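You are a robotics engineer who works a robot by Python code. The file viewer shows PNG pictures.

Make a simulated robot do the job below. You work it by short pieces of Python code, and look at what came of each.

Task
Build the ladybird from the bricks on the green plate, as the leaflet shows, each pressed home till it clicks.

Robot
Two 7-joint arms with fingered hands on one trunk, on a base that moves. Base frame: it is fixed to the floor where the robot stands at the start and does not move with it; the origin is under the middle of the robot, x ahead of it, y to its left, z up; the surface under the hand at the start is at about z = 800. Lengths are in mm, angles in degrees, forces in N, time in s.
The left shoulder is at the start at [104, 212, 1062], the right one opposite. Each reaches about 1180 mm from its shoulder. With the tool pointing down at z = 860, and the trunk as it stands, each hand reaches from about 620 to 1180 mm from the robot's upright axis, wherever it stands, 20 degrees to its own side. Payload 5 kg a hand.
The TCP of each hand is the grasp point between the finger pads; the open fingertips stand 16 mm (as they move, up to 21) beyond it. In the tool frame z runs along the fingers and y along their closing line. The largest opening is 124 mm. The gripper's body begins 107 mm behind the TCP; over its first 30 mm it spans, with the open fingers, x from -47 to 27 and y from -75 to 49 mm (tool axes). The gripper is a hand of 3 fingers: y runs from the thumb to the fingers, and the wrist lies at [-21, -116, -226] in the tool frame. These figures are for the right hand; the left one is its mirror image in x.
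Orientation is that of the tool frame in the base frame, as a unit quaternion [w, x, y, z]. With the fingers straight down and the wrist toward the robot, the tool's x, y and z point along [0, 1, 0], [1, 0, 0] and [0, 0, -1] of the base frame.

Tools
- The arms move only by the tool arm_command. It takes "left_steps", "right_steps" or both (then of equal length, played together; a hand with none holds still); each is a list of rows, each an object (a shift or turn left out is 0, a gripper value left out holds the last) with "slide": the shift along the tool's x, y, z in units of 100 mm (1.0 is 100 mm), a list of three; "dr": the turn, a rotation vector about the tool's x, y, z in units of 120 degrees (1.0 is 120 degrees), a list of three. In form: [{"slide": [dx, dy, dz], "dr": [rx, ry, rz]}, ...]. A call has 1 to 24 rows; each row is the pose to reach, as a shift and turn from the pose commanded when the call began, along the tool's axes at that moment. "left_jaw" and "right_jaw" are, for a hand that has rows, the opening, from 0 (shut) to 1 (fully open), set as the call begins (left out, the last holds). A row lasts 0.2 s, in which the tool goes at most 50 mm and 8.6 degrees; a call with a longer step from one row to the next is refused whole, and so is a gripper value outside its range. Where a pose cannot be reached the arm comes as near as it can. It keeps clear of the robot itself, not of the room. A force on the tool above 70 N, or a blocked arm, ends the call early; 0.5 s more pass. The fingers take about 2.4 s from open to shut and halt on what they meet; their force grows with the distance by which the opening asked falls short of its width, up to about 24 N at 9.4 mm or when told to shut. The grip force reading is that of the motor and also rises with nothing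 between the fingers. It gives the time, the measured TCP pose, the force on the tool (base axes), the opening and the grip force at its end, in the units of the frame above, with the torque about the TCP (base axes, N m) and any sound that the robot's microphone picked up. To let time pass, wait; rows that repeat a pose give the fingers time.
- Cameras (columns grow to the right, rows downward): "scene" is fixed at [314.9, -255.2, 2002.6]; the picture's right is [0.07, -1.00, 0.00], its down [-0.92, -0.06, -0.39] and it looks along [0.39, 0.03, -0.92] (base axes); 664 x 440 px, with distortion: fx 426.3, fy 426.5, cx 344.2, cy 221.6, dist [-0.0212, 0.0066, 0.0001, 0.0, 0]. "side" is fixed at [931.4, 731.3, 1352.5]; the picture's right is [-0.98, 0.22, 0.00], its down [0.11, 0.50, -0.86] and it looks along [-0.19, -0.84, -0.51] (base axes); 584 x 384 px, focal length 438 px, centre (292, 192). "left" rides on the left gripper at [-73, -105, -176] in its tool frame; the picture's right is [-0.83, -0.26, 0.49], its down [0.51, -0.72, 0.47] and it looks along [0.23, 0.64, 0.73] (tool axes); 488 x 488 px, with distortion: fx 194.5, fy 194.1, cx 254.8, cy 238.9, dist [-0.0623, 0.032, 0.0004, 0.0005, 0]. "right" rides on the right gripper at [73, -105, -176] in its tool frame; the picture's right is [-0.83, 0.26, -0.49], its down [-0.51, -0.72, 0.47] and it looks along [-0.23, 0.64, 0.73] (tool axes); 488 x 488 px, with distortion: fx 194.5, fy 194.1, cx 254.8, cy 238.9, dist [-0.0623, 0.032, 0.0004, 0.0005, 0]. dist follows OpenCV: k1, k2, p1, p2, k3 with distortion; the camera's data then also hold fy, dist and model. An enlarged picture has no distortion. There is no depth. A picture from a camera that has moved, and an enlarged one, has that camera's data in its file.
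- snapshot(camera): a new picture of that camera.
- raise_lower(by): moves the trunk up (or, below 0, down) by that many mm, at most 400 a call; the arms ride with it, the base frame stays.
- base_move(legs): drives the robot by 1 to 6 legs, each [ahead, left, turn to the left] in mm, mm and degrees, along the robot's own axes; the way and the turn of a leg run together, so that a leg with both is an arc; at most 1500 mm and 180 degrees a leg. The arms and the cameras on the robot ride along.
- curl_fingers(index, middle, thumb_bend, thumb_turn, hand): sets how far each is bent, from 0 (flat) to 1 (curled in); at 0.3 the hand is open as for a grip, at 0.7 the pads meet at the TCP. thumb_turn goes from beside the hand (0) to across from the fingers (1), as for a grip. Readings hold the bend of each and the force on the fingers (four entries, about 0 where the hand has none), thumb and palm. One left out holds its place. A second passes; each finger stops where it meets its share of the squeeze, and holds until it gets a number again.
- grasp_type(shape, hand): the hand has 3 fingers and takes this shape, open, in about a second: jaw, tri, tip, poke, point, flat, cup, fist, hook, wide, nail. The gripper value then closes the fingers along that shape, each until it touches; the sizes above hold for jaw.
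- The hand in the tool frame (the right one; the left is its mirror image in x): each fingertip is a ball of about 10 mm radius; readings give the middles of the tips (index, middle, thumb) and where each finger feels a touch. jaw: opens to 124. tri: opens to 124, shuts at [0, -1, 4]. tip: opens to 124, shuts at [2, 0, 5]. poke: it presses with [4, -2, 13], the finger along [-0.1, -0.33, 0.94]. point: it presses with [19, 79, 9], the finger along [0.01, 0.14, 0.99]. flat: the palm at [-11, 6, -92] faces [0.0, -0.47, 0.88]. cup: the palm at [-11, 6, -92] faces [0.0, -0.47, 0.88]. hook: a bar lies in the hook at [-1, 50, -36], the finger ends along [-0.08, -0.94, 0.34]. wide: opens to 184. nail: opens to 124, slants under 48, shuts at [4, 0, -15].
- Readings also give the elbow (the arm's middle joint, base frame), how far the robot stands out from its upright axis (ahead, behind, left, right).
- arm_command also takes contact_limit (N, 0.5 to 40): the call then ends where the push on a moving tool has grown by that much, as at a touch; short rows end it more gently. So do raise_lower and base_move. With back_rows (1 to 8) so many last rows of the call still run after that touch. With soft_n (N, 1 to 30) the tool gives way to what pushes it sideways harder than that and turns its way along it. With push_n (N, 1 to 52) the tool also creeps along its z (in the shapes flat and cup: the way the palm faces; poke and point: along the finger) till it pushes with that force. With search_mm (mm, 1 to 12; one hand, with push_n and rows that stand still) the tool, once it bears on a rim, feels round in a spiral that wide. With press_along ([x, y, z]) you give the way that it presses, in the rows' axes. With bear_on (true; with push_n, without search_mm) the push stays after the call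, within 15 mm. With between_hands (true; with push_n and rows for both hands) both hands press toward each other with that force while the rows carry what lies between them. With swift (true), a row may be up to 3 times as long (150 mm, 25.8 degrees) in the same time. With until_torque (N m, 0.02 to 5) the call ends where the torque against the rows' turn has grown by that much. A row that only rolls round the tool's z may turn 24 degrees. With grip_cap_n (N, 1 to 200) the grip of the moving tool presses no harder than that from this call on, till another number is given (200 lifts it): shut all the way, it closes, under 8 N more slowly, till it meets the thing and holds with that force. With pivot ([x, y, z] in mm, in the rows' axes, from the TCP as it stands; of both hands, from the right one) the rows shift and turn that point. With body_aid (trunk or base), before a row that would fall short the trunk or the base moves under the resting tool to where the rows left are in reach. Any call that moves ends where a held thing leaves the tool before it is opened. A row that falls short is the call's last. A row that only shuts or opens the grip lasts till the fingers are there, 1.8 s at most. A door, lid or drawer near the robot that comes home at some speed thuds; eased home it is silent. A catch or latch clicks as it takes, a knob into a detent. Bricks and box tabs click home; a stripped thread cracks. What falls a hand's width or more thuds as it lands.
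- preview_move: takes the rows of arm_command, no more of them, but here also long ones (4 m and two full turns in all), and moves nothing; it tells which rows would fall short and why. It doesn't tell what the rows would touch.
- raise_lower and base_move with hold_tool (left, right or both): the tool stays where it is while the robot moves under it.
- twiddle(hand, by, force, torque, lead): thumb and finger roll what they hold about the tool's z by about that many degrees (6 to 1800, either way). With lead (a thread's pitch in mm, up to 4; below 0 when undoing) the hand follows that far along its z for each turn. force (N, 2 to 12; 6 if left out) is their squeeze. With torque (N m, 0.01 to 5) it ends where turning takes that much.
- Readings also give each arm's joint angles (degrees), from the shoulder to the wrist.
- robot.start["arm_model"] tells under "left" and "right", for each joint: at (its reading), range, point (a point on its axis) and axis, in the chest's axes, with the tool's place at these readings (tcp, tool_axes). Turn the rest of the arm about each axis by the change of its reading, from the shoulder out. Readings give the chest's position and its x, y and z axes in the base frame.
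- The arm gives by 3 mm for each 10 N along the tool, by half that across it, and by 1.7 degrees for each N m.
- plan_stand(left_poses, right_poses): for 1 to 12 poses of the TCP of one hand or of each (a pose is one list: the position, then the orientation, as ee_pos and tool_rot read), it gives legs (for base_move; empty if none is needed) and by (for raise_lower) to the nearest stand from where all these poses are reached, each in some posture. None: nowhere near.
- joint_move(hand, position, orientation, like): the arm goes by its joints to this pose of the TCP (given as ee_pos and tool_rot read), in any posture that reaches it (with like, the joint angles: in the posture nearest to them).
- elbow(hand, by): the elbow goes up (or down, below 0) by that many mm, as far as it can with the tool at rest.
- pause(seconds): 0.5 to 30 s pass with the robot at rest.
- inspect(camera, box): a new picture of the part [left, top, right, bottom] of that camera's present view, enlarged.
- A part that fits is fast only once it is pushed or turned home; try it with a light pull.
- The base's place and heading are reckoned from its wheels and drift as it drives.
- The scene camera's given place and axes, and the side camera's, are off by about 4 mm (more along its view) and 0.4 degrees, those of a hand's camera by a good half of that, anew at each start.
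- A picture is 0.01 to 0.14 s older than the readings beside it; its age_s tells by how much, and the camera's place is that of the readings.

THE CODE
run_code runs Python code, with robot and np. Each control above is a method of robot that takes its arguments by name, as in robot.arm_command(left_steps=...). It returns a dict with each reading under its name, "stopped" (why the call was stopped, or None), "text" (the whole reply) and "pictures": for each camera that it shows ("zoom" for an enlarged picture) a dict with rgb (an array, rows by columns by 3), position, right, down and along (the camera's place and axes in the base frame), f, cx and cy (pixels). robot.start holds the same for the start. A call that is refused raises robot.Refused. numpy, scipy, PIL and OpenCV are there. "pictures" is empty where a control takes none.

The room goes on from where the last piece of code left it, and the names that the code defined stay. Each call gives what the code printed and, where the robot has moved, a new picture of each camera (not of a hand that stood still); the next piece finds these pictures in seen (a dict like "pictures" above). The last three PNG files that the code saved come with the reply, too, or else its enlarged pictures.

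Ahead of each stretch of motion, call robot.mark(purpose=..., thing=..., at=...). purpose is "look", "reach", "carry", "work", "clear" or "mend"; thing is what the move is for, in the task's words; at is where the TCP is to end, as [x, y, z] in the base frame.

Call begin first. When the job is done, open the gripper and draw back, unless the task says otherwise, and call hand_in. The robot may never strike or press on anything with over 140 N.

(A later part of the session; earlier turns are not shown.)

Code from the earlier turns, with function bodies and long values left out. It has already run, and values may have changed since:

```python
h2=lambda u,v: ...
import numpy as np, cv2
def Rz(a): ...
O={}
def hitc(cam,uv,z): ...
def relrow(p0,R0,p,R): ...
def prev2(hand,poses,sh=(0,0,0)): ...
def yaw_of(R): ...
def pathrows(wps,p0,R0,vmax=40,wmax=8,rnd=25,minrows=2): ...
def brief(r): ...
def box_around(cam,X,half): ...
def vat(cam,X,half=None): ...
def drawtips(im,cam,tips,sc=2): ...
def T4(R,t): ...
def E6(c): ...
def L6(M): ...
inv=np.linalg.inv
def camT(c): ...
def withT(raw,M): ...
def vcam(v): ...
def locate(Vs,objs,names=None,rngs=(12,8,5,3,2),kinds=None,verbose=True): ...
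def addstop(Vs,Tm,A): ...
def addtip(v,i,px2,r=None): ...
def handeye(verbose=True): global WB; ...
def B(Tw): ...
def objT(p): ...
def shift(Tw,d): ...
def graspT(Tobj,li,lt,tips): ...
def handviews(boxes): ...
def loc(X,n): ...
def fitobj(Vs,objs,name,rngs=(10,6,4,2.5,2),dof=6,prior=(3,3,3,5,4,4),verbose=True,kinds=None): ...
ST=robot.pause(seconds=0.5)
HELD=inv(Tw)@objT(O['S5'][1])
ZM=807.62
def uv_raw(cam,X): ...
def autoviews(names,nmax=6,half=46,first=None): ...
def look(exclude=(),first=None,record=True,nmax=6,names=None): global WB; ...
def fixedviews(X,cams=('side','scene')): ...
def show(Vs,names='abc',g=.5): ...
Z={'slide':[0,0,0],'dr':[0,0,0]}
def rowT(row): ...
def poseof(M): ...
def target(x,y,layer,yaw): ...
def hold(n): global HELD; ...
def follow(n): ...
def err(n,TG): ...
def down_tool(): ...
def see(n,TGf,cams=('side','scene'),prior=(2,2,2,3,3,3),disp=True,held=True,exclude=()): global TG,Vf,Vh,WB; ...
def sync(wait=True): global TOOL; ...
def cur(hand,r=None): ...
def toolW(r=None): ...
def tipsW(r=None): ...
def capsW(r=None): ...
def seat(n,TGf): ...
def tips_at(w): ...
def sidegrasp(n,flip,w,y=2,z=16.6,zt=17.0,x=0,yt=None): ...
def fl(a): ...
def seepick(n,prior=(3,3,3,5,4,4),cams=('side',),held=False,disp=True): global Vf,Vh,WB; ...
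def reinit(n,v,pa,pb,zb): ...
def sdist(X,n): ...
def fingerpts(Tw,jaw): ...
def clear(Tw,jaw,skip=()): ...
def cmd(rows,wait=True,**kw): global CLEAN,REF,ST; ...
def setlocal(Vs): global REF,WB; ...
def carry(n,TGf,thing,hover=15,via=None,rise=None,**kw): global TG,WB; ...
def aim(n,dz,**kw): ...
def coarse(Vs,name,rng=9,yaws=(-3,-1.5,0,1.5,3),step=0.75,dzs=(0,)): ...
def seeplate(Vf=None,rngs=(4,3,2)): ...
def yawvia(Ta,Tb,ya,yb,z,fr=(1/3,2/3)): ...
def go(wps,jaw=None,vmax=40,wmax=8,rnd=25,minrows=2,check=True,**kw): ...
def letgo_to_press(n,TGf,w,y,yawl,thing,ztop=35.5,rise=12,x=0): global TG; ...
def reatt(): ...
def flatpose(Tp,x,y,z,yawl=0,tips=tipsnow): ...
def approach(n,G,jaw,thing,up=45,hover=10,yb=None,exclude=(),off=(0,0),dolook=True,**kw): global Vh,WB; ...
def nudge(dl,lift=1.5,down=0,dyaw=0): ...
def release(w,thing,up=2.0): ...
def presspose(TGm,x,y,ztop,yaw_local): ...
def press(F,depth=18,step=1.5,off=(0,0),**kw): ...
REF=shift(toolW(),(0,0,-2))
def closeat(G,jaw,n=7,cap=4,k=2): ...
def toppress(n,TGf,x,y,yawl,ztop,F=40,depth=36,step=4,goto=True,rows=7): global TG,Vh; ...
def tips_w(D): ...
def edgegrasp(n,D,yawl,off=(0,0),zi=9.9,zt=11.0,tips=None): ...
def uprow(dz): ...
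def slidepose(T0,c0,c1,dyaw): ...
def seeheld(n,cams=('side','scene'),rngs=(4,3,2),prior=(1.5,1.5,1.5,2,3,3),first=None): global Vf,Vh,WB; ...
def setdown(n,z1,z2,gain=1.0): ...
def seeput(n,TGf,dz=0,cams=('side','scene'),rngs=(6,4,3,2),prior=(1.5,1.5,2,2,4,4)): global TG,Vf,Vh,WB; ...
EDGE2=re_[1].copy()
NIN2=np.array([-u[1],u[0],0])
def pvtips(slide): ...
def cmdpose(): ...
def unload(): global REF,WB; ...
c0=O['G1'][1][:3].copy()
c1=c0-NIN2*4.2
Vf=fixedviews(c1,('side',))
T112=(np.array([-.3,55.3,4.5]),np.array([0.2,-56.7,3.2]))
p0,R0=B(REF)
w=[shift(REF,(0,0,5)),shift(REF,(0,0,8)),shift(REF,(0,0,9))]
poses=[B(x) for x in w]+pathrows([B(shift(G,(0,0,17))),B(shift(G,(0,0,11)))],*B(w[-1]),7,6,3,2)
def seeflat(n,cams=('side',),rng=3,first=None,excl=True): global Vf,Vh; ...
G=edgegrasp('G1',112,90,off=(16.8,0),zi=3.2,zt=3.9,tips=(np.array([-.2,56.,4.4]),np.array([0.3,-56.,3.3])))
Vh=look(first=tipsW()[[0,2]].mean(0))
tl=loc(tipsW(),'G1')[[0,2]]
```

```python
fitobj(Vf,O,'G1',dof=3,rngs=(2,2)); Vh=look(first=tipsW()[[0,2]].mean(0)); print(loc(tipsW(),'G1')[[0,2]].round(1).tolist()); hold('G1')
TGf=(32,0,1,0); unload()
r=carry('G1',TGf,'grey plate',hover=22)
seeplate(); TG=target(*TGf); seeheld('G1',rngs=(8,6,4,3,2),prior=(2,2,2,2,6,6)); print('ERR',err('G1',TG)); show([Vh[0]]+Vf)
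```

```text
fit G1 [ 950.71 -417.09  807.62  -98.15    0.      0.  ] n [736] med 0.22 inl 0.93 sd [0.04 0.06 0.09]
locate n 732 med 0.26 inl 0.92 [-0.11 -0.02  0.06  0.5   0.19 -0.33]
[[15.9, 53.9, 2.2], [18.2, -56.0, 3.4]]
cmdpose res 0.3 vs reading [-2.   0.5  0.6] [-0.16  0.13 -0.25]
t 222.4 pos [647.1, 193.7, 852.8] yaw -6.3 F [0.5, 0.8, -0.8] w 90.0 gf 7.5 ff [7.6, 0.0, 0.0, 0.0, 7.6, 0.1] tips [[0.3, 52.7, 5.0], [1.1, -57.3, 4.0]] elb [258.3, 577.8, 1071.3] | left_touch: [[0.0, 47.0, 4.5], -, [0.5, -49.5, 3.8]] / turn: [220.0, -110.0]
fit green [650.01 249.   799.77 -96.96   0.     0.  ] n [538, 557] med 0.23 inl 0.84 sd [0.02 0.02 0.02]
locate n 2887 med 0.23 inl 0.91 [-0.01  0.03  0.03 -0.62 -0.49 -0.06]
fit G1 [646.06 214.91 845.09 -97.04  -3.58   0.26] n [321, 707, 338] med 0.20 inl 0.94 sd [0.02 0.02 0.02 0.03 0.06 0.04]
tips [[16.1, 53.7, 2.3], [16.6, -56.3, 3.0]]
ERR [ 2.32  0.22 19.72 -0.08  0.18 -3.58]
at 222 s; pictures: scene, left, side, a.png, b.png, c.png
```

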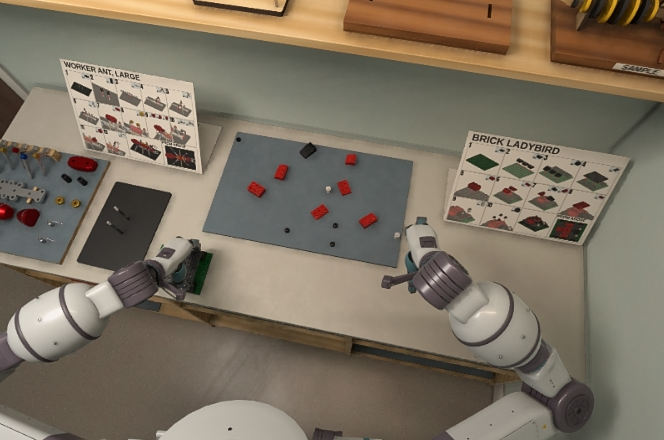

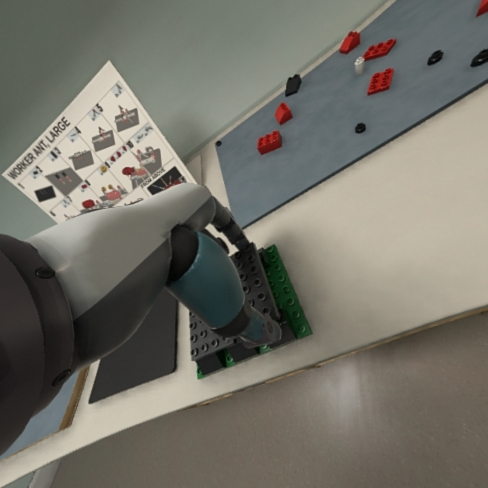

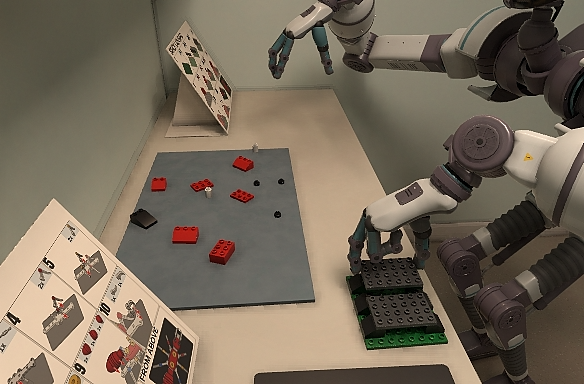

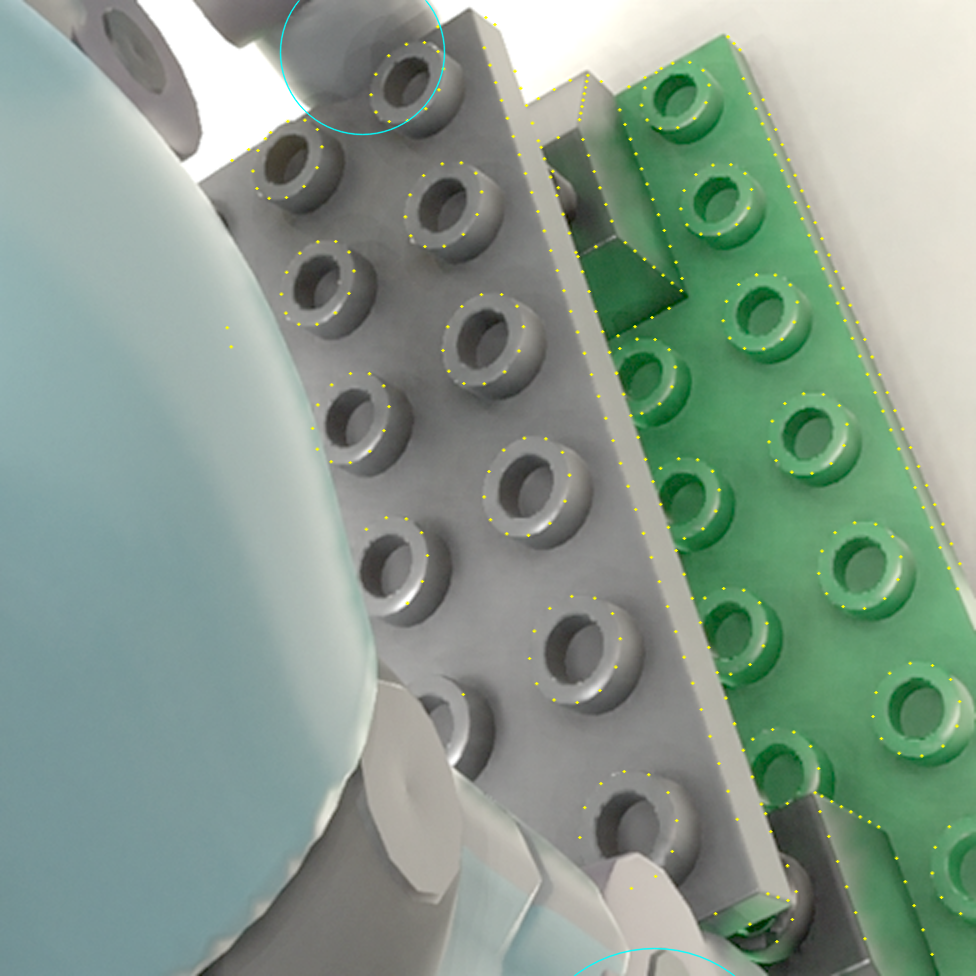

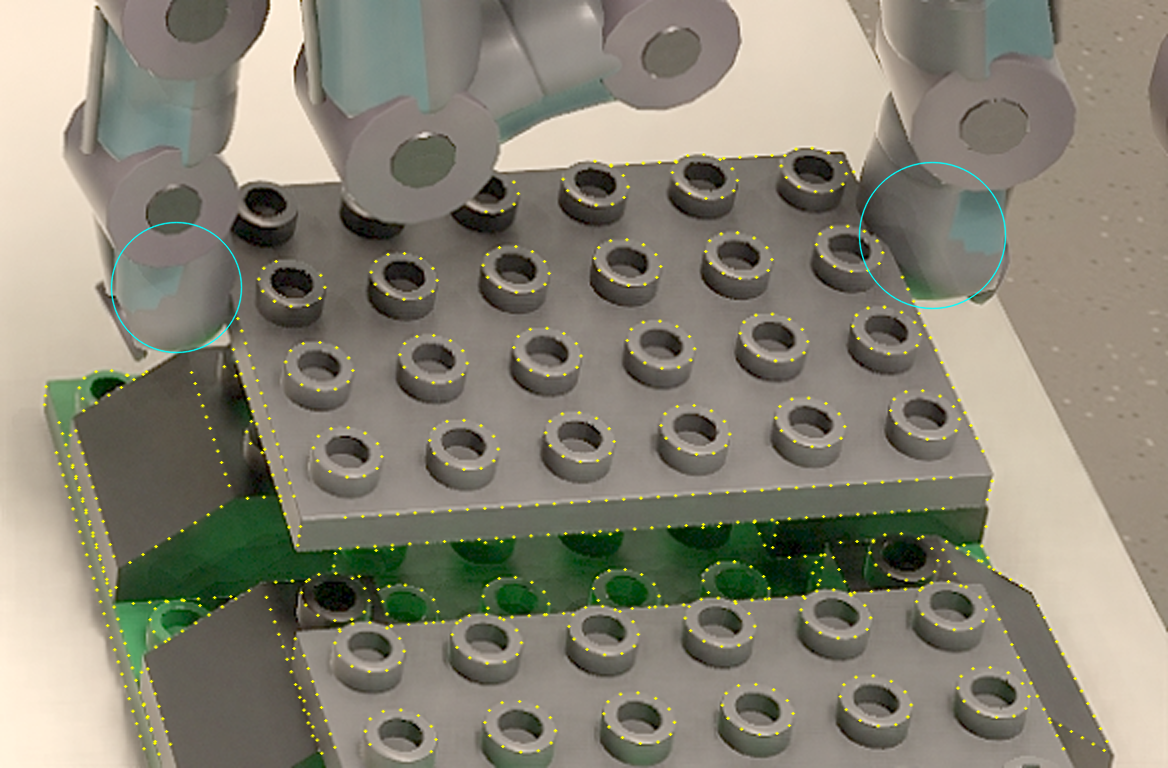

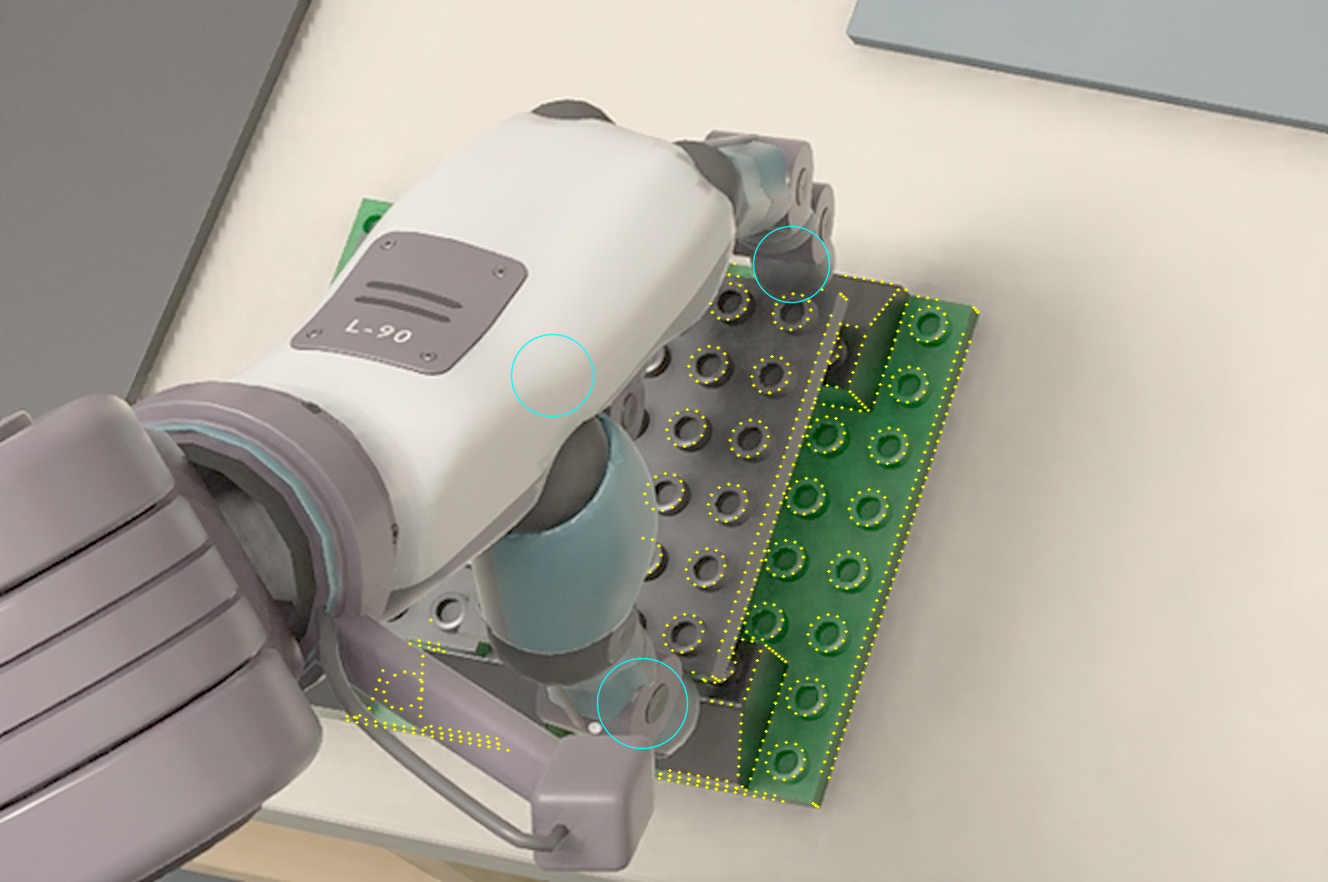

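```python
def aim2(n,dx,dy,dz,**kw):
    kw.setdefault('vmax',6); return go([B(TG@T4(np.eye(3),[dx,dy,dz])@inv(HELD))],check=False,**kw)
aim2('G1',0.8,0,8)
seeplate(); TG=target(*TGf); seeheld('G1'); print('ERR',err('G1',TG)); show([Vf[0]])
```

```text
t 223.6 pos [647.6, 196.8, 841.7] yaw -6.2 F [-0.5, 0.2, -0.1] w 92.0 gf 7.8 ff [7.4, 0.0, 0.0, 0.0, 7.5, 0.0] tips [[0.1, 54.4, 5.7], [-1.9, -57.0, 4.5]] elb [271.7, 574.6, 1071.1] | left_touch: [[0.5, 47.0, 4.8], -, [-2.0, -49.1, 4.0]] / turn: [230.0, -110.0]
fit green [650.02 249.   799.77 -96.96   0.     0.  ] n [384, 454] med 0.19 inl 0.89 sd [0.02 0.03 0.02]
locate n 2395 med 0.24 inl 0.91 [-0.04 -0.07  0.08  1.71  0.48 -1.47]
fit G1 [646.2  217.37 833.55 -95.59  -0.29   0.32] n [322, 728, 298] med 0.18 inl 0.95 sd [0.02 0.02 0.02 0.03 0.06 0.04]
tips [[17.0, 55.2, 1.9], [18.0, -56.2, 2.6]]
ERR [-0.14  0.05  8.18  1.37 -0.28 -0.33]
at 224 s; pictures: scene, left, side, a.png
```

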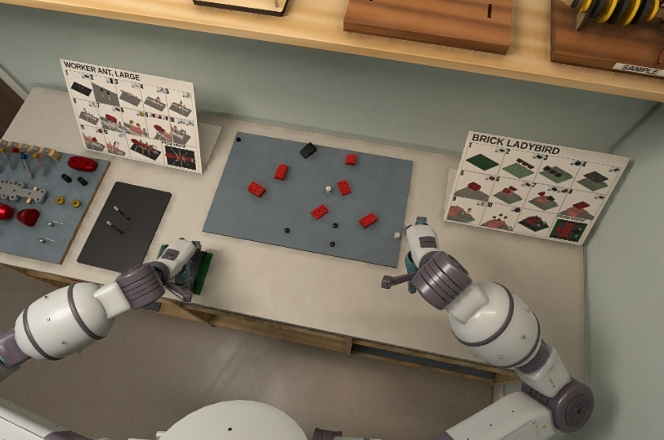

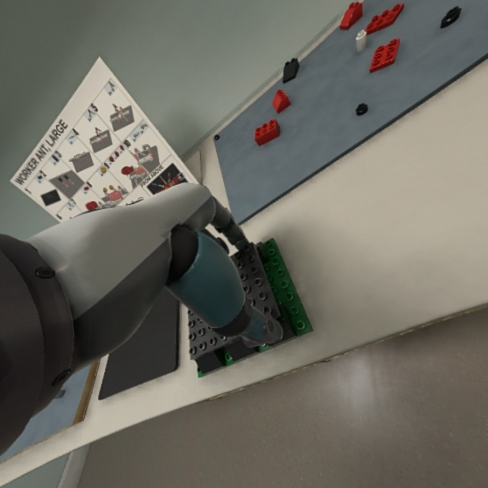

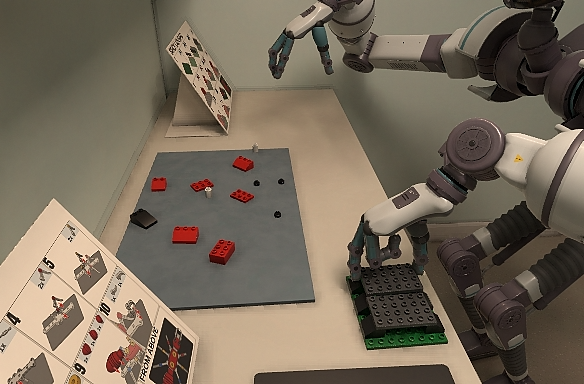

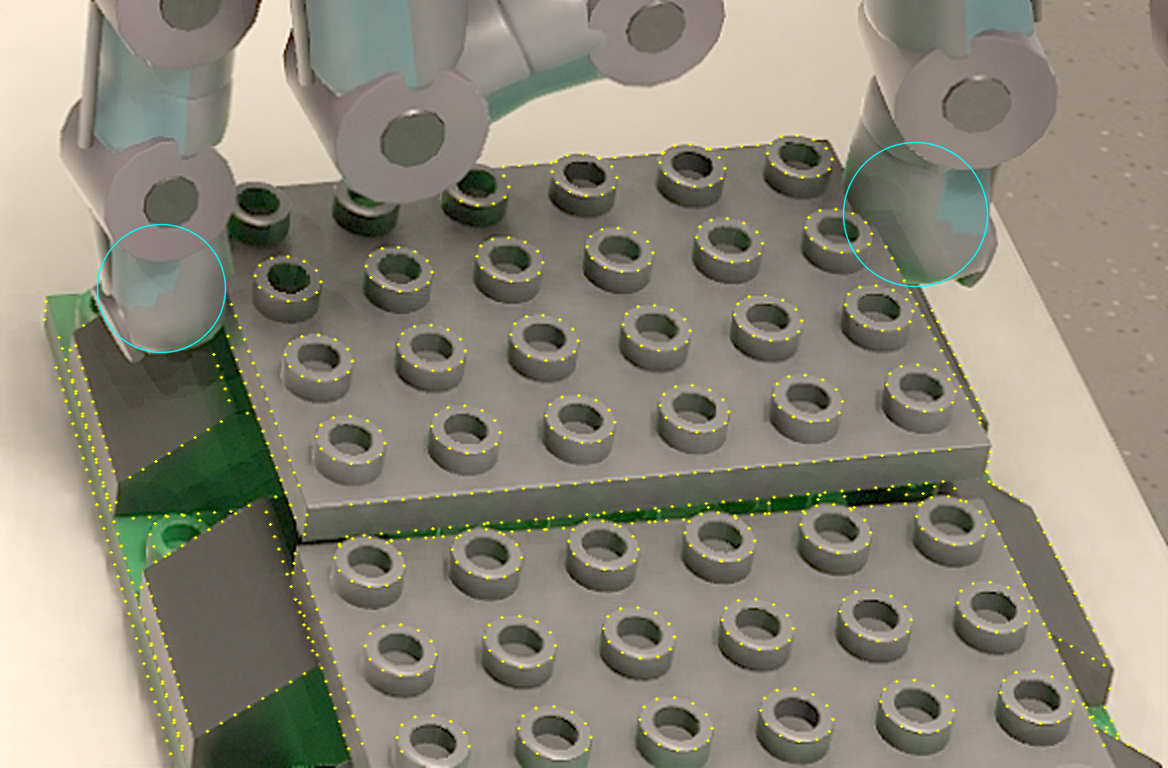

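```python
def setdown(n,z1,z2,dx=0,dy=0):
    A=TG@T4(np.eye(3),[dx,dy,z1])@inv(HELD); p0,R0=B(REF)
    return cmd([relrow(p0,R0,*B(A))]*2+[relrow(p0,R0,*B(shift(A,(0,0,z2-z1))))])
setdown('G1',7.6,4.2,dx=0.5)
seeplate(); TG=target(*TGf); seeheld('G1'); print('ERR',err('G1',TG)); show([Vf[0]])
```

```text
t 224.5 pos [647.3, 194.5, 836.5] yaw -7.5 F [-0.4, 0.5, 1.0] w 92.9 gf 7.7 ff [7.5, 0.0, 0.0, 0.0, 7.4, 0.1] tips [[2.2, 53.6, 4.9], [-0.7, -57.0, 3.9]] elb [268.2, 573.1, 1068.6] | left_touch: [[1.5, 46.2, 5.1], -, [-1.2, -48.7, 4.6]] / turn: [230.0, -110.0]
fit green [649.79 248.55 799.77 -97.1    0.     0.  ] n [328, 430] med 0.16 inl 0.91 sd [0.02 0.03 0.02]
locate n 2378 med 0.22 inl 0.92 [-0.02 -0.06  0.04  1.16  0.23 -0.71]
fit G1 [645.75 216.73 829.16 -97.2    0.2   -0.23] n [324, 688, 295] med 0.17 inl 0.95 sd [0.02 0.02 0.02 0.03 0.06 0.04]
tips [[15.2, 54.5, 2.7], [17.7, -56.1, 3.2]]
ERR [ 0.08 -0.07  3.79 -0.1   0.2   0.22]
at 225 s; pictures: scene, left, side, a.png
```

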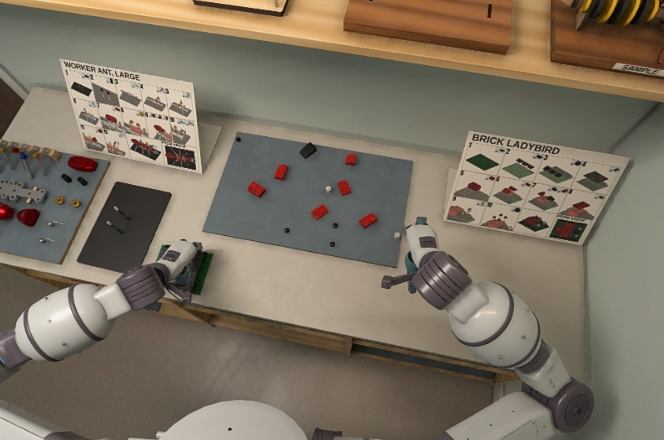

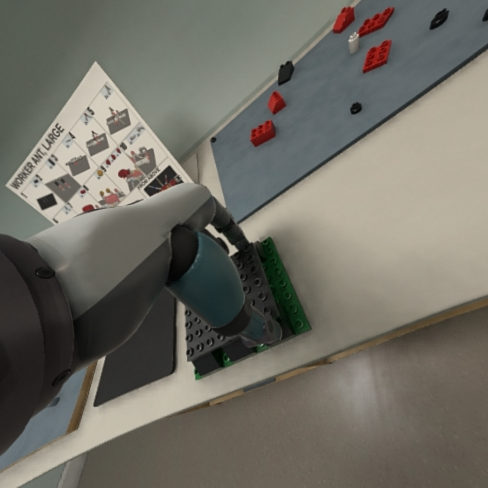

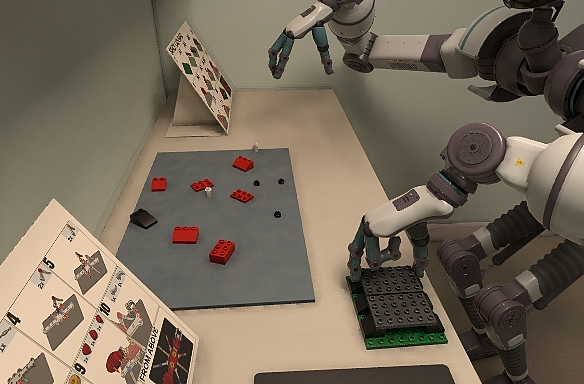

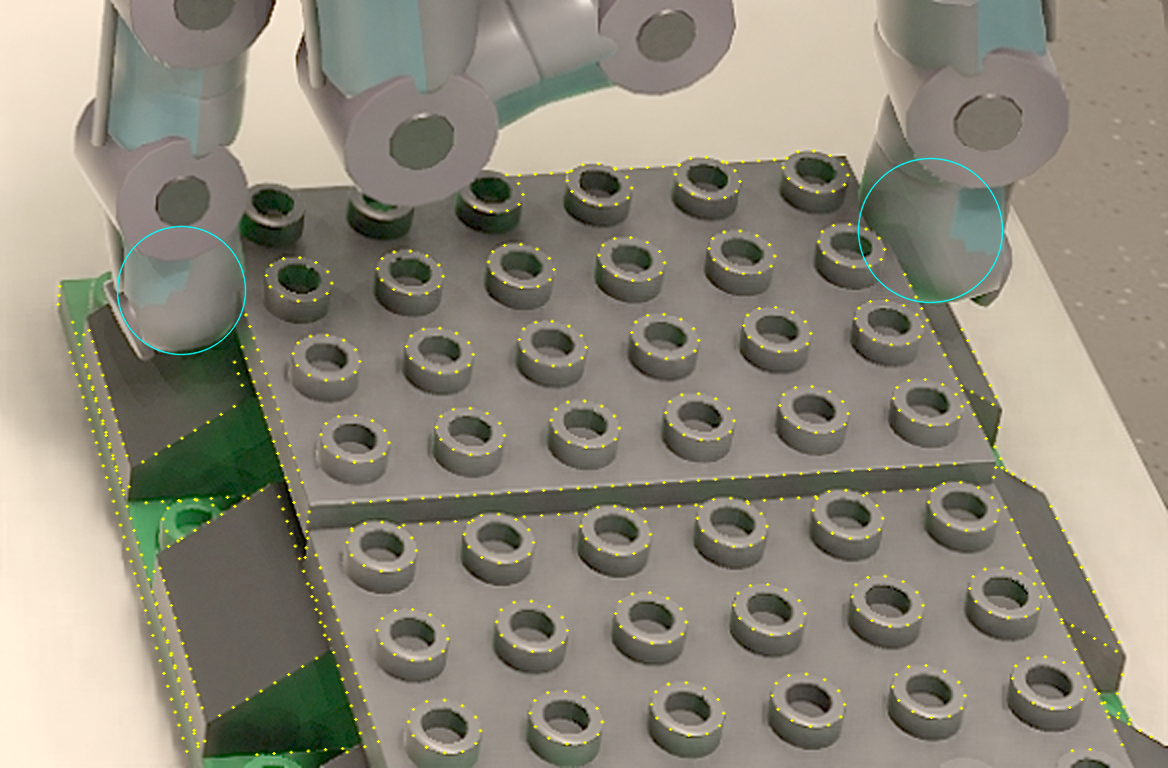

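```python
P=presspose(TG,1.5,0,28.5,90)
robot.mark(purpose='work',thing='grey plate',at=fl(B(shift(P,(0,0,-8)))[0]))
cmd([Z]*2,left_jaw=101/124,wait=False)
go([B(shift(REF,(0,0,23)))],vmax=12,check=False)
O['G1'][1]=poseof(shift(TG,(0,0,3.5)))
r=toppress('G1',TGf,1.5,0,90,28.5,depth=40,rows=11)
e=seeput('G1',TGf,0.5); show([Vh[0],Vf[0]])
```

```text
t 226.1 pos [647.4, 194.5, 836.8] yaw -7.4 F [0.8, 0.1, 0.2] w 100.5 gf 0.0 ff [0.0, 0.0, 0.1, 0.1, 0.0, 0.0] tips [[0.2, 59.8, 5.1], [0.7, -60.7, 3.8]] elb [268.2, 573.1, 1068.6] | left_mean force: [0.08, 0.09, -0.11] / turn: [230.0, -110.0]
t 227.2 pos [646.0, 194.6, 861.1] yaw -7.4 F [-0.3, 0.1, -0.6] w 100.5 gf 0.0 ff [0.0, 0.0, 0.1, 0.1, 0.0, 0.0] tips [[0.2, 59.8, 5.1], [0.7, -60.7, 3.8]] elb [267.3, 573.8, 1071.5] | turn: [230.0, -110.0]
t 229.9 pos [648.9, 213.0, 861.2] yaw 9.7 F [-0.2, 0.4, -0.5] w 29.4 gf 0.0 ff [0.0, 0.0, 0.0, 0.0, 0.1, 0.0] tips [[-2.1, 21.8, 5.0], [0.0, -27.5, 4.2]] elb [267.5, 573.6, 1076.4] | turn: [240.0, -100.0]
locate n 2732 med 0.37 inl 0.79 [-0.15  0.05  0.1   0.6   0.27 -0.33]
tips [[-6.0, 23.2, 29.8], [6.2, -24.7, 29.7]] off [1.4  0.75]
t 232.9 pos [651.8, 210.3, 853.6] yaw 9.5 F [2.2, -0.3, 5.8] w 0.0 gf 8.1 ff [0.1, 0.1, 0.1, 0.0, 10.0, 0.0] tips [[-4.2, 5.9, 4.8], [1.0, -9.1, 3.9]] elb [270.4, 572.9, 1070.1] STOPPED:stopped in row 9 (left hand): force | left_touch: [-, -, [-2.6, -8.3, 11.0]] / turn: [240.0, -100.0] / heard: click
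fit green [649.7  248.43 799.77 -97.24   0.     0.  ] n [347, 521] med 0.18 inl 0.91 sd [0.02 0.03 0.02]
locate n 2121 med 0.29 inl 0.81 [-0.07  0.1  -0.01  1.25  0.79 -0.71]
fit G1 [645.58 216.67 825.35 -97.26  -0.03  -0.03] n [444, 553, 364] med 0.22 inl 0.90 sd [0.02 0.02 0.02 0.02 0.07 0.04]
ERR [ 0.02 -0.08 -0.02 -0.03  0.03 -0.02] tips [[4.1, 11.1, 22.4], [3.5, -4.8, 22.9]]
at 238 s; pictures: scene, left, side, a.png, b.png
```

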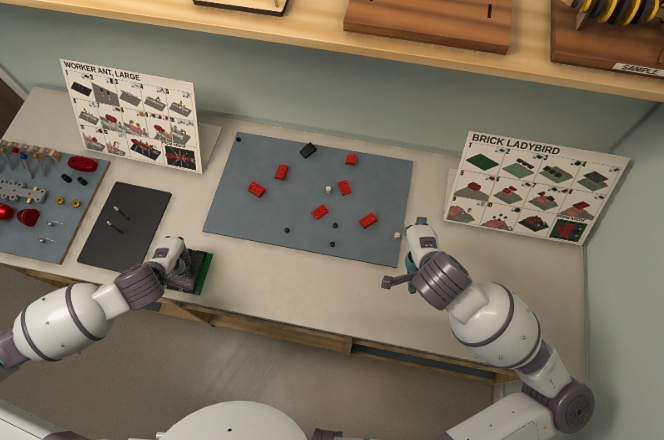

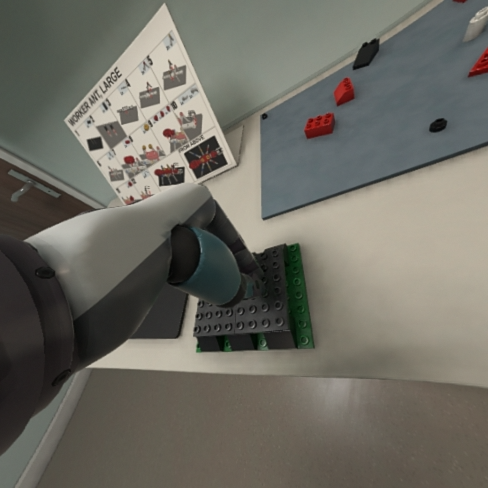

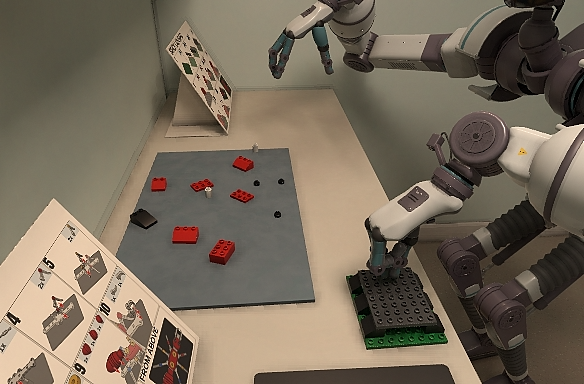

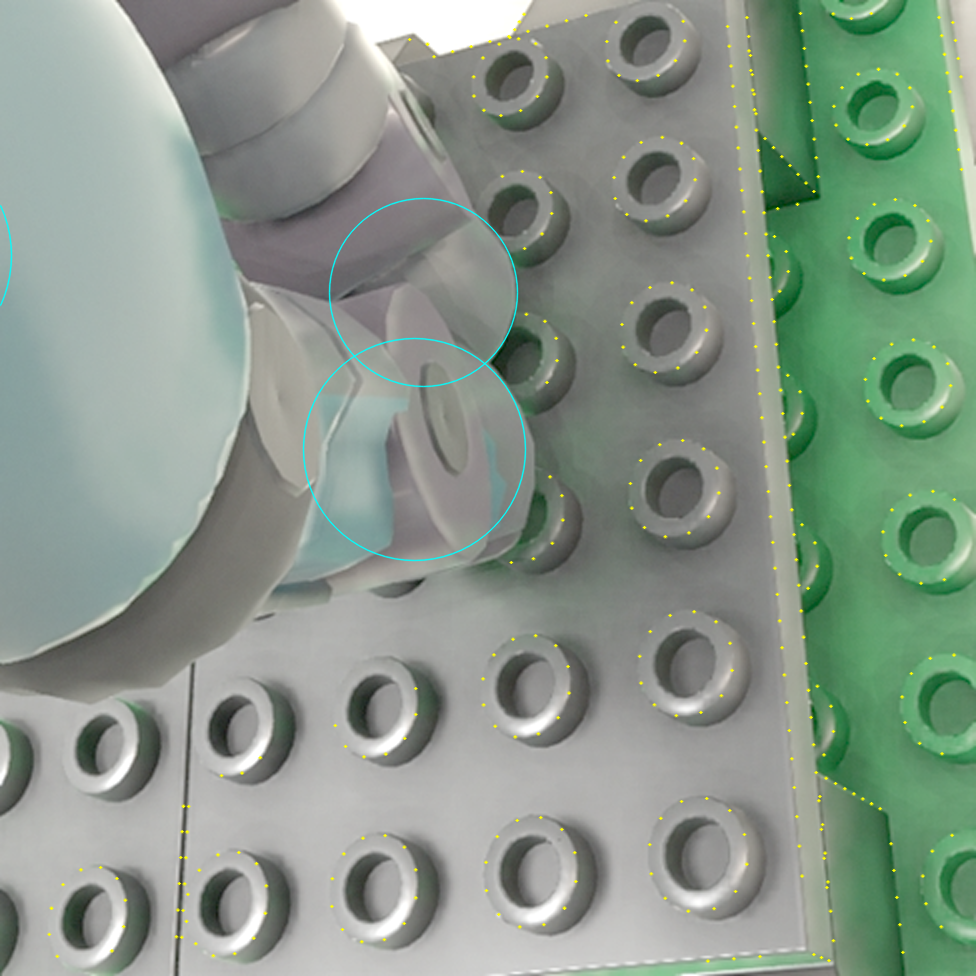

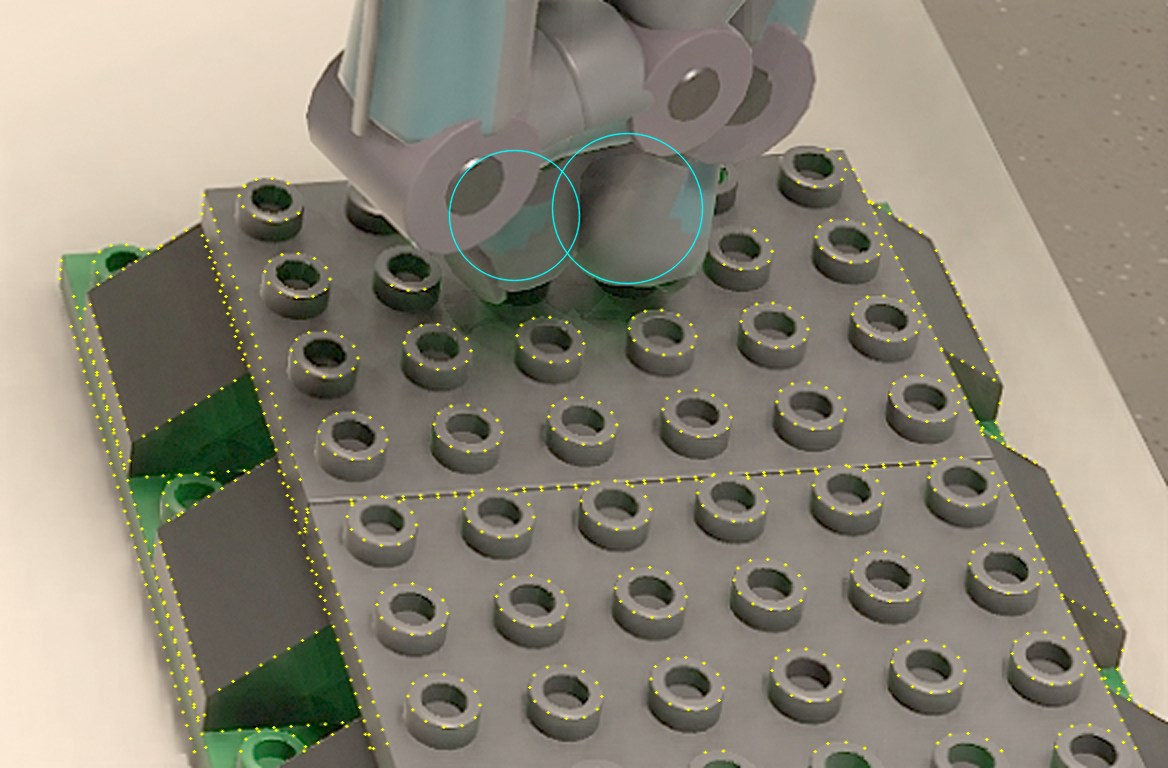

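```python
seat('G1',TGf); TOP=38
def facegrasp(n,w,yawl,off=(0,0),zi=17,zt=17):
    d=Rz(yawl)@[1.,0,0]; s_=(w+17)/2; c=np.array([off[0],off[1],0.])
    tips=tips_at(w) if w<40 else (np.array([-.8,s_-.8,5.0]),np.array([0.1,-s_-.8,3.8]))
    return graspT(objT(O[n][1]),c+d*(s_-.7)+[0,0,zi],c-d*(s_+.7)+[0,0,zt],tips)
G=facegrasp('RB',31.6,90,zi=16.8,zt=17); print(yaw_of(G[:3,:3]),clear(G,42,skip=['RB']))
unload(); approach('RB',G,42,'red brick',hover=12); show([Vh[0]])
```

```text
-27.805584753472633 {}
cmdpose res 0.2 vs reading [-2.   1.7 -2.4] [ 0.31  0.22 -0.  ]
t 243.0 pos [919.1, 51.3, 840.0] yaw -27.8 F [-0.8, -0.9, 0.0] w 41.2 gf 0.1 ff [0.0, 0.1, 0.0, 0.1, 0.0, 0.1] tips [[-1.0, 31.2, 4.9], [0.4, -31.9, 3.7]] elb [497.5, 427.4, 1062.2] | turn: [170.0, -170.0]
fit green [649.63 248.44 799.77 -97.24   0.     0.  ] n [346, 676] med 0.17 inl 0.90 sd [0.02 0.02 0.02]
locate n 1469 med 0.22 inl 0.89 [ 0.    0.1   0.08  0.62  0.24 -0.77]
tips [[1.3, 31.7, 26.9], [2.0, -31.4, 26.8]] to go [ 0.51  2.02 -9.62]
at 243 s; pictures: scene, left, side, a.png
```

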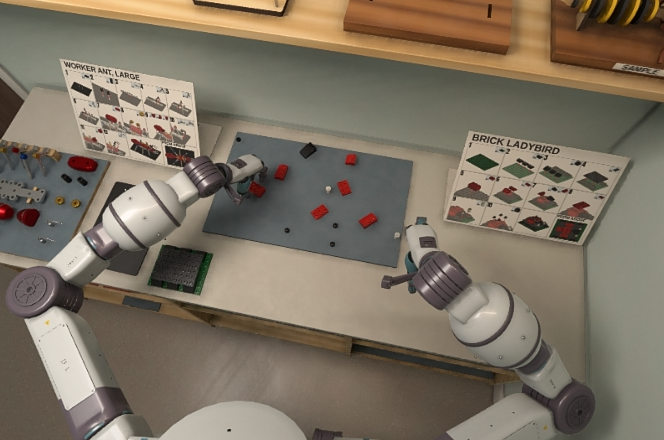

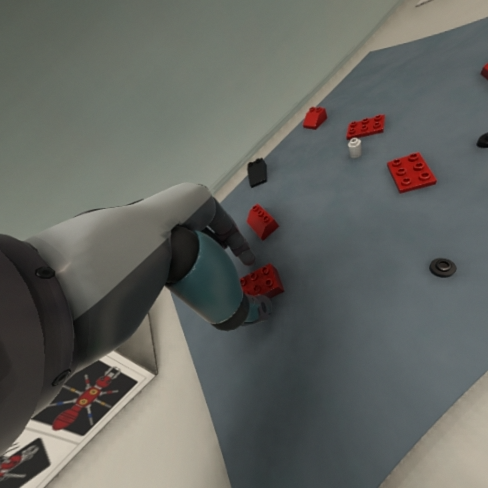

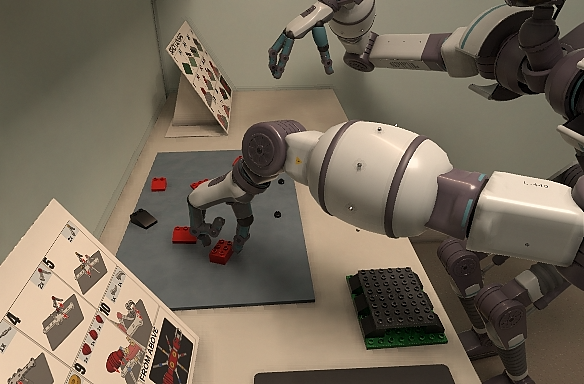

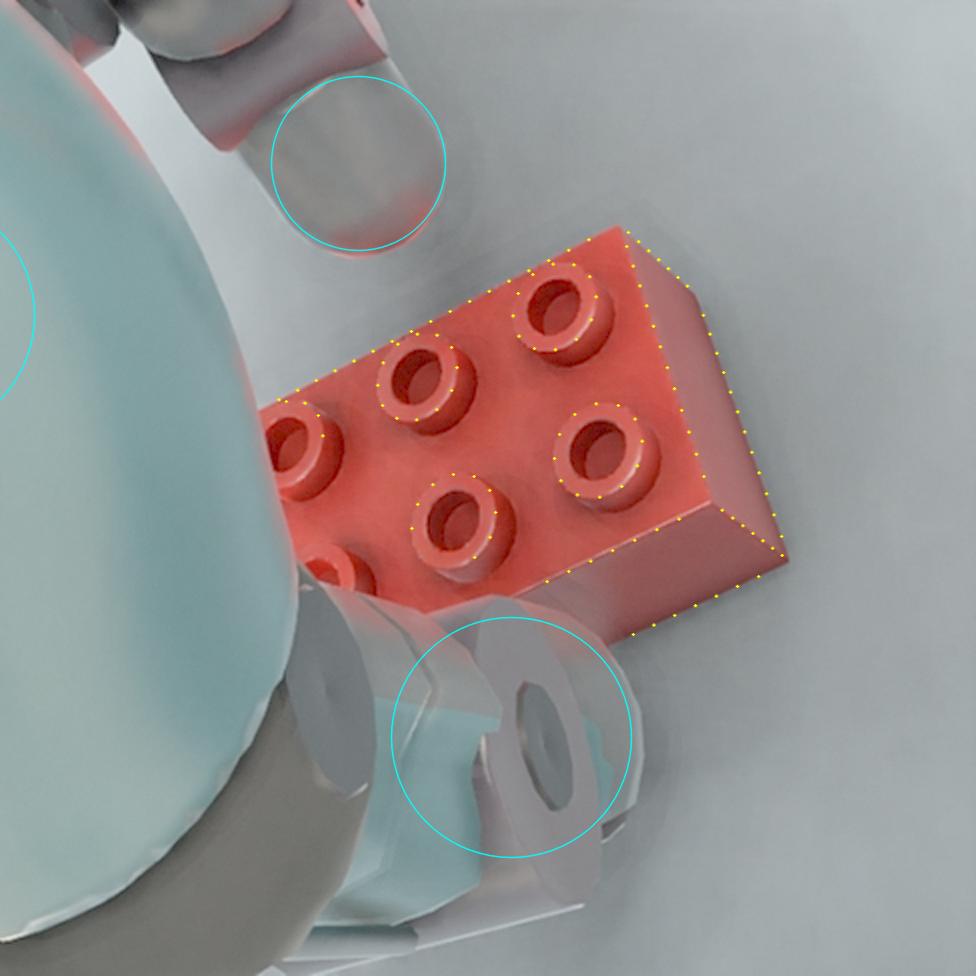

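```python
G=facegrasp('RB',31.6,90,off=(-0.5,0),zi=16.8,zt=17)
go([B(G)],vmax=8,check=False)
cmd([Z],left_jaw=25/124,grip_cap_n=4)
seeflat('RB',first=tipsW()[[0,2]].mean(0)); hold('RB')
tl=loc(tipsW(),'RB')[[0,2]]
assert ST['left_finger forces'][0]>2 and np.abs(tl[:,2]-17).max()<2
TGf=(-8,0,2,0); unload()
r=carry('RB',TGf,'red brick',hover=11)
seeplate(); TG=target(*TGf); seeheld('RB',rngs=(8,6,4,3,2)); print('ERR',err('RB',TG)); show([Vh[0],Vf[0]])
```

```text
t 243.8 pos [921.2, 55.7, 829.8] yaw -27.8 F [-0.9, -0.2, 0.0] w 41.2 gf 0.1 ff [0.1, 0.0, 0.0, 0.0, 0.0, 0.1] tips [[-1.0, 31.2, 4.9], [0.4, -31.9, 3.7]] elb [493.9, 429.0, 1055.5] | turn: [170.0, -170.0]
t 245.1 pos [921.1, 55.5, 829.7] yaw -27.8 F [1.0, -0.5, 0.0] w 29.1 gf 4.6 ff [3.4, 0.0, 0.0, 0.0, 3.4, 0.0] tips [[-2.3, 21.5, 4.5], [0.2, -25.5, 3.2]] elb [493.9, 429.0, 1055.5] | left_mean force: [-0.06, 0.06, 0.22] / left_touch: [[-1.2, 14.9, 5.3], -, [-0.4, -16.8, 3.4]] / turn: [170.0, -170.0]
locate n 1520 med 0.23 inl 0.89 [ 0.03 -0.02  0.05  0.68  0.17 -0.84]
fit RB [ 916.81   58.66  807.62 -120.61    0.      0.  ] n [170, 179] med 0.53 inl 0.59 sd [0.03 0.03 0.1 ]
tips [[-2.0, 21.9, 17.9], [-2.2, -25.2, 18.2]]
cmdpose res 0.3 vs reading [-1.  -0.1  2.1] [-0.1  -0.25  0.04]
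t 248.0 pos [653.9, 255.4, 863.7] yaw -4.6 F [-0.2, 0.5, -0.2] w 29.1 gf 3.9 ff [3.4, 0.1, 0.0, 0.1, 3.3, 0.1] tips [[-2.3, 21.5, 4.5], [0.2, -25.5, 3.2]] elb [209.7, 583.5, 1070.1] | left_touch: [[-0.8, 15.1, 5.2], -, [0.1, -17.1, 2.5]] / turn: [220.0, -120.0]
fit green [649.63 248.44 799.77 -97.24   0.     0.  ] n [344, 565] med 0.19 inl 0.89 sd [0.02 0.02 0.02]
locate n 3667 med 0.27 inl 0.88 [ 0.04 -0.01 -0.01  2.1   0.68 -0.59]
fit RB [649.51 255.9  841.26 -97.06   0.41   0.25] n [170, 141, 209] med 0.20 inl 0.94 sd [0.05 0.05 0.04 0.08 0.13 0.14]
tips [[-1.8, 22.4, 17.4], [-2.3, -24.7, 17.4]]
ERR [ 0.62 -1.07  9.49  0.18 -0.3   0.37]
at 248 s; pictures: scene, left, side, a.png, b.png
```

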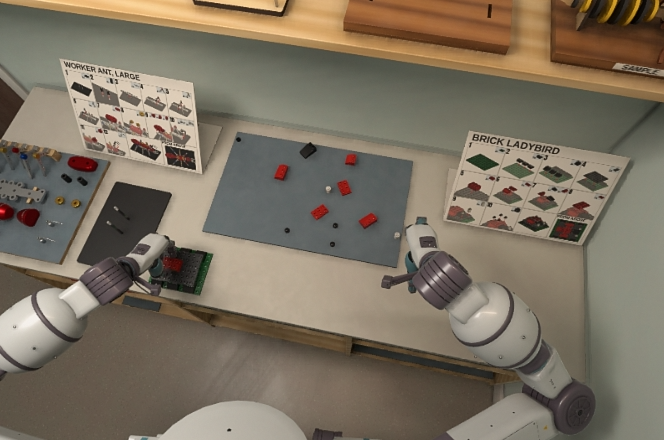

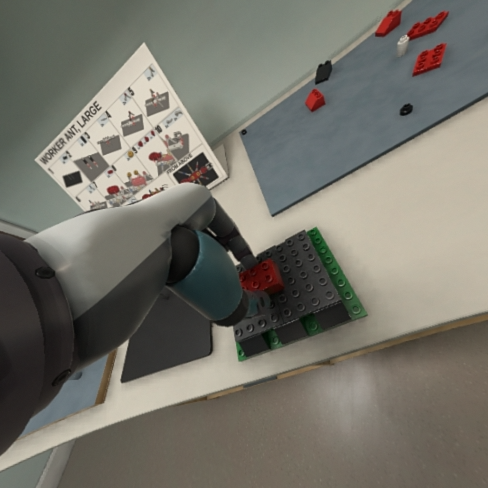

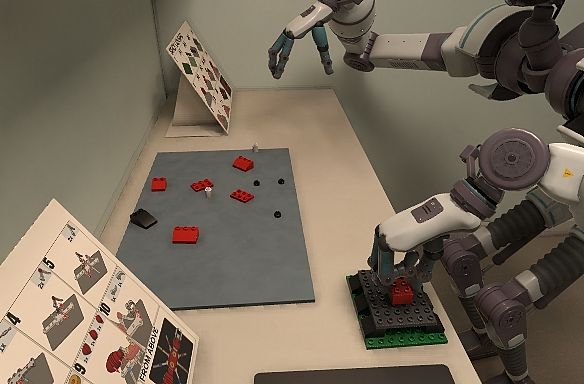

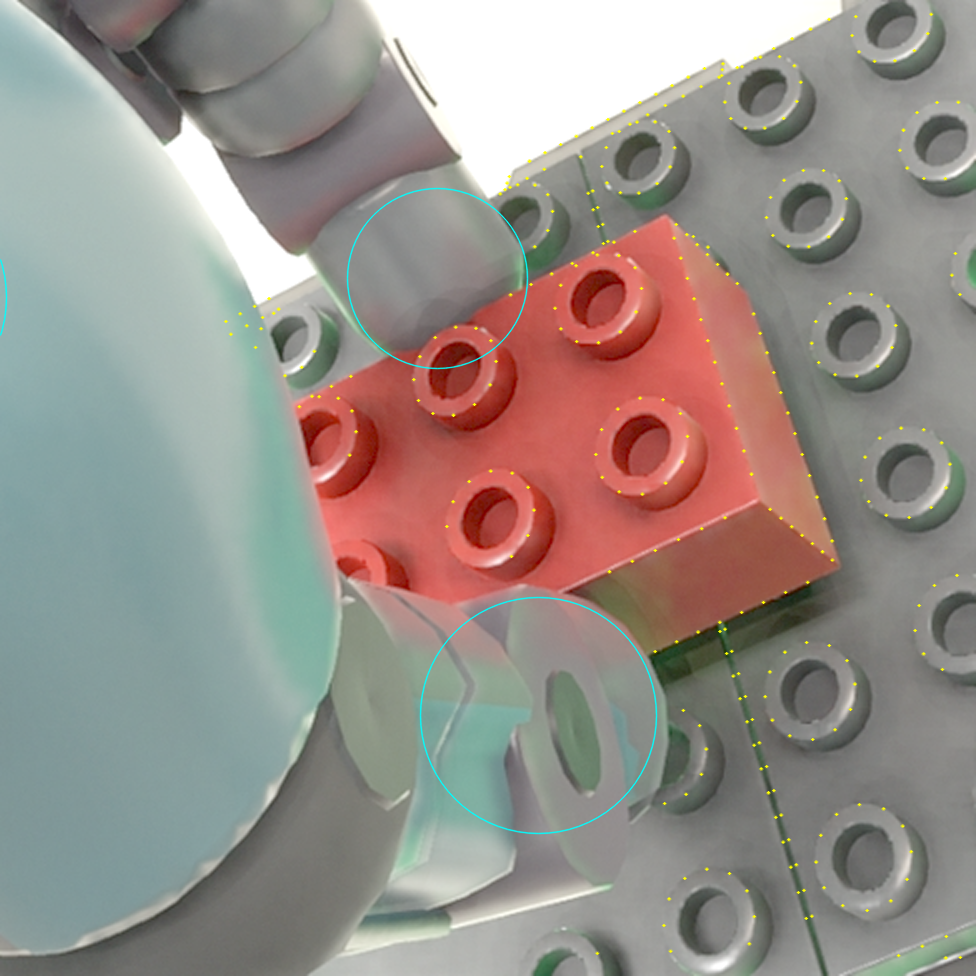

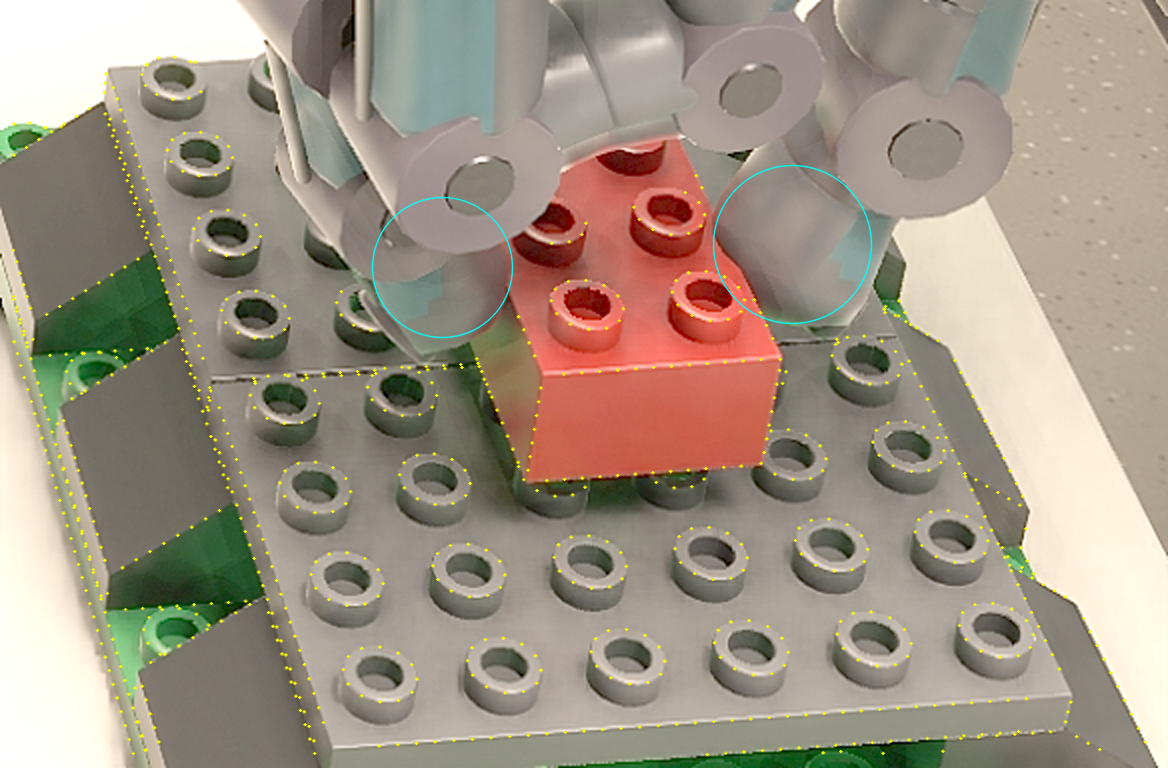

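```python
setdown('RB',6.5,2.6)
seeplate(); TG=target(*TGf); seeheld('RB'); print('ERR',err('RB',TG)); show([Vf[0]])
```

```text
t 249.0 pos [653.3, 255.4, 858.1] yaw -4.5 F [0.4, 0.0, 1.1] w 29.2 gf 3.5 ff [3.5, 0.1, 0.0, 0.0, 3.5, 0.0] tips [[-2.3, 21.5, 4.5], [0.2, -25.5, 3.2]] elb [206.6, 585.5, 1067.5] | left_touch: [[-1.1, 14.1, 4.7], -, [-0.3, -17.0, 2.5]] / turn: [220.0, -120.0]
fit green [649.65 248.49 799.77 -97.24   0.     0.  ] n [340, 559] med 0.19 inl 0.90 sd [0.02 0.02 0.02]
locate n 3176 med 0.28 inl 0.89 [ 0.03 -0.03  0.07  0.25  0.45  1.12]
fit RB [650.64 256.41 835.45 -97.12  -0.83   0.25] n [159, 135, 217] med 0.19 inl 0.97 sd [0.06 0.06 0.04 0.08 0.13 0.15]
tips [[-1.9, 22.4, 17.2], [-2.3, -24.7, 17.3]]
ERR [ 0.02 -0.01  3.68  0.12 -0.15 -0.86]
at 249 s; pictures: scene, left, side, a.png
```

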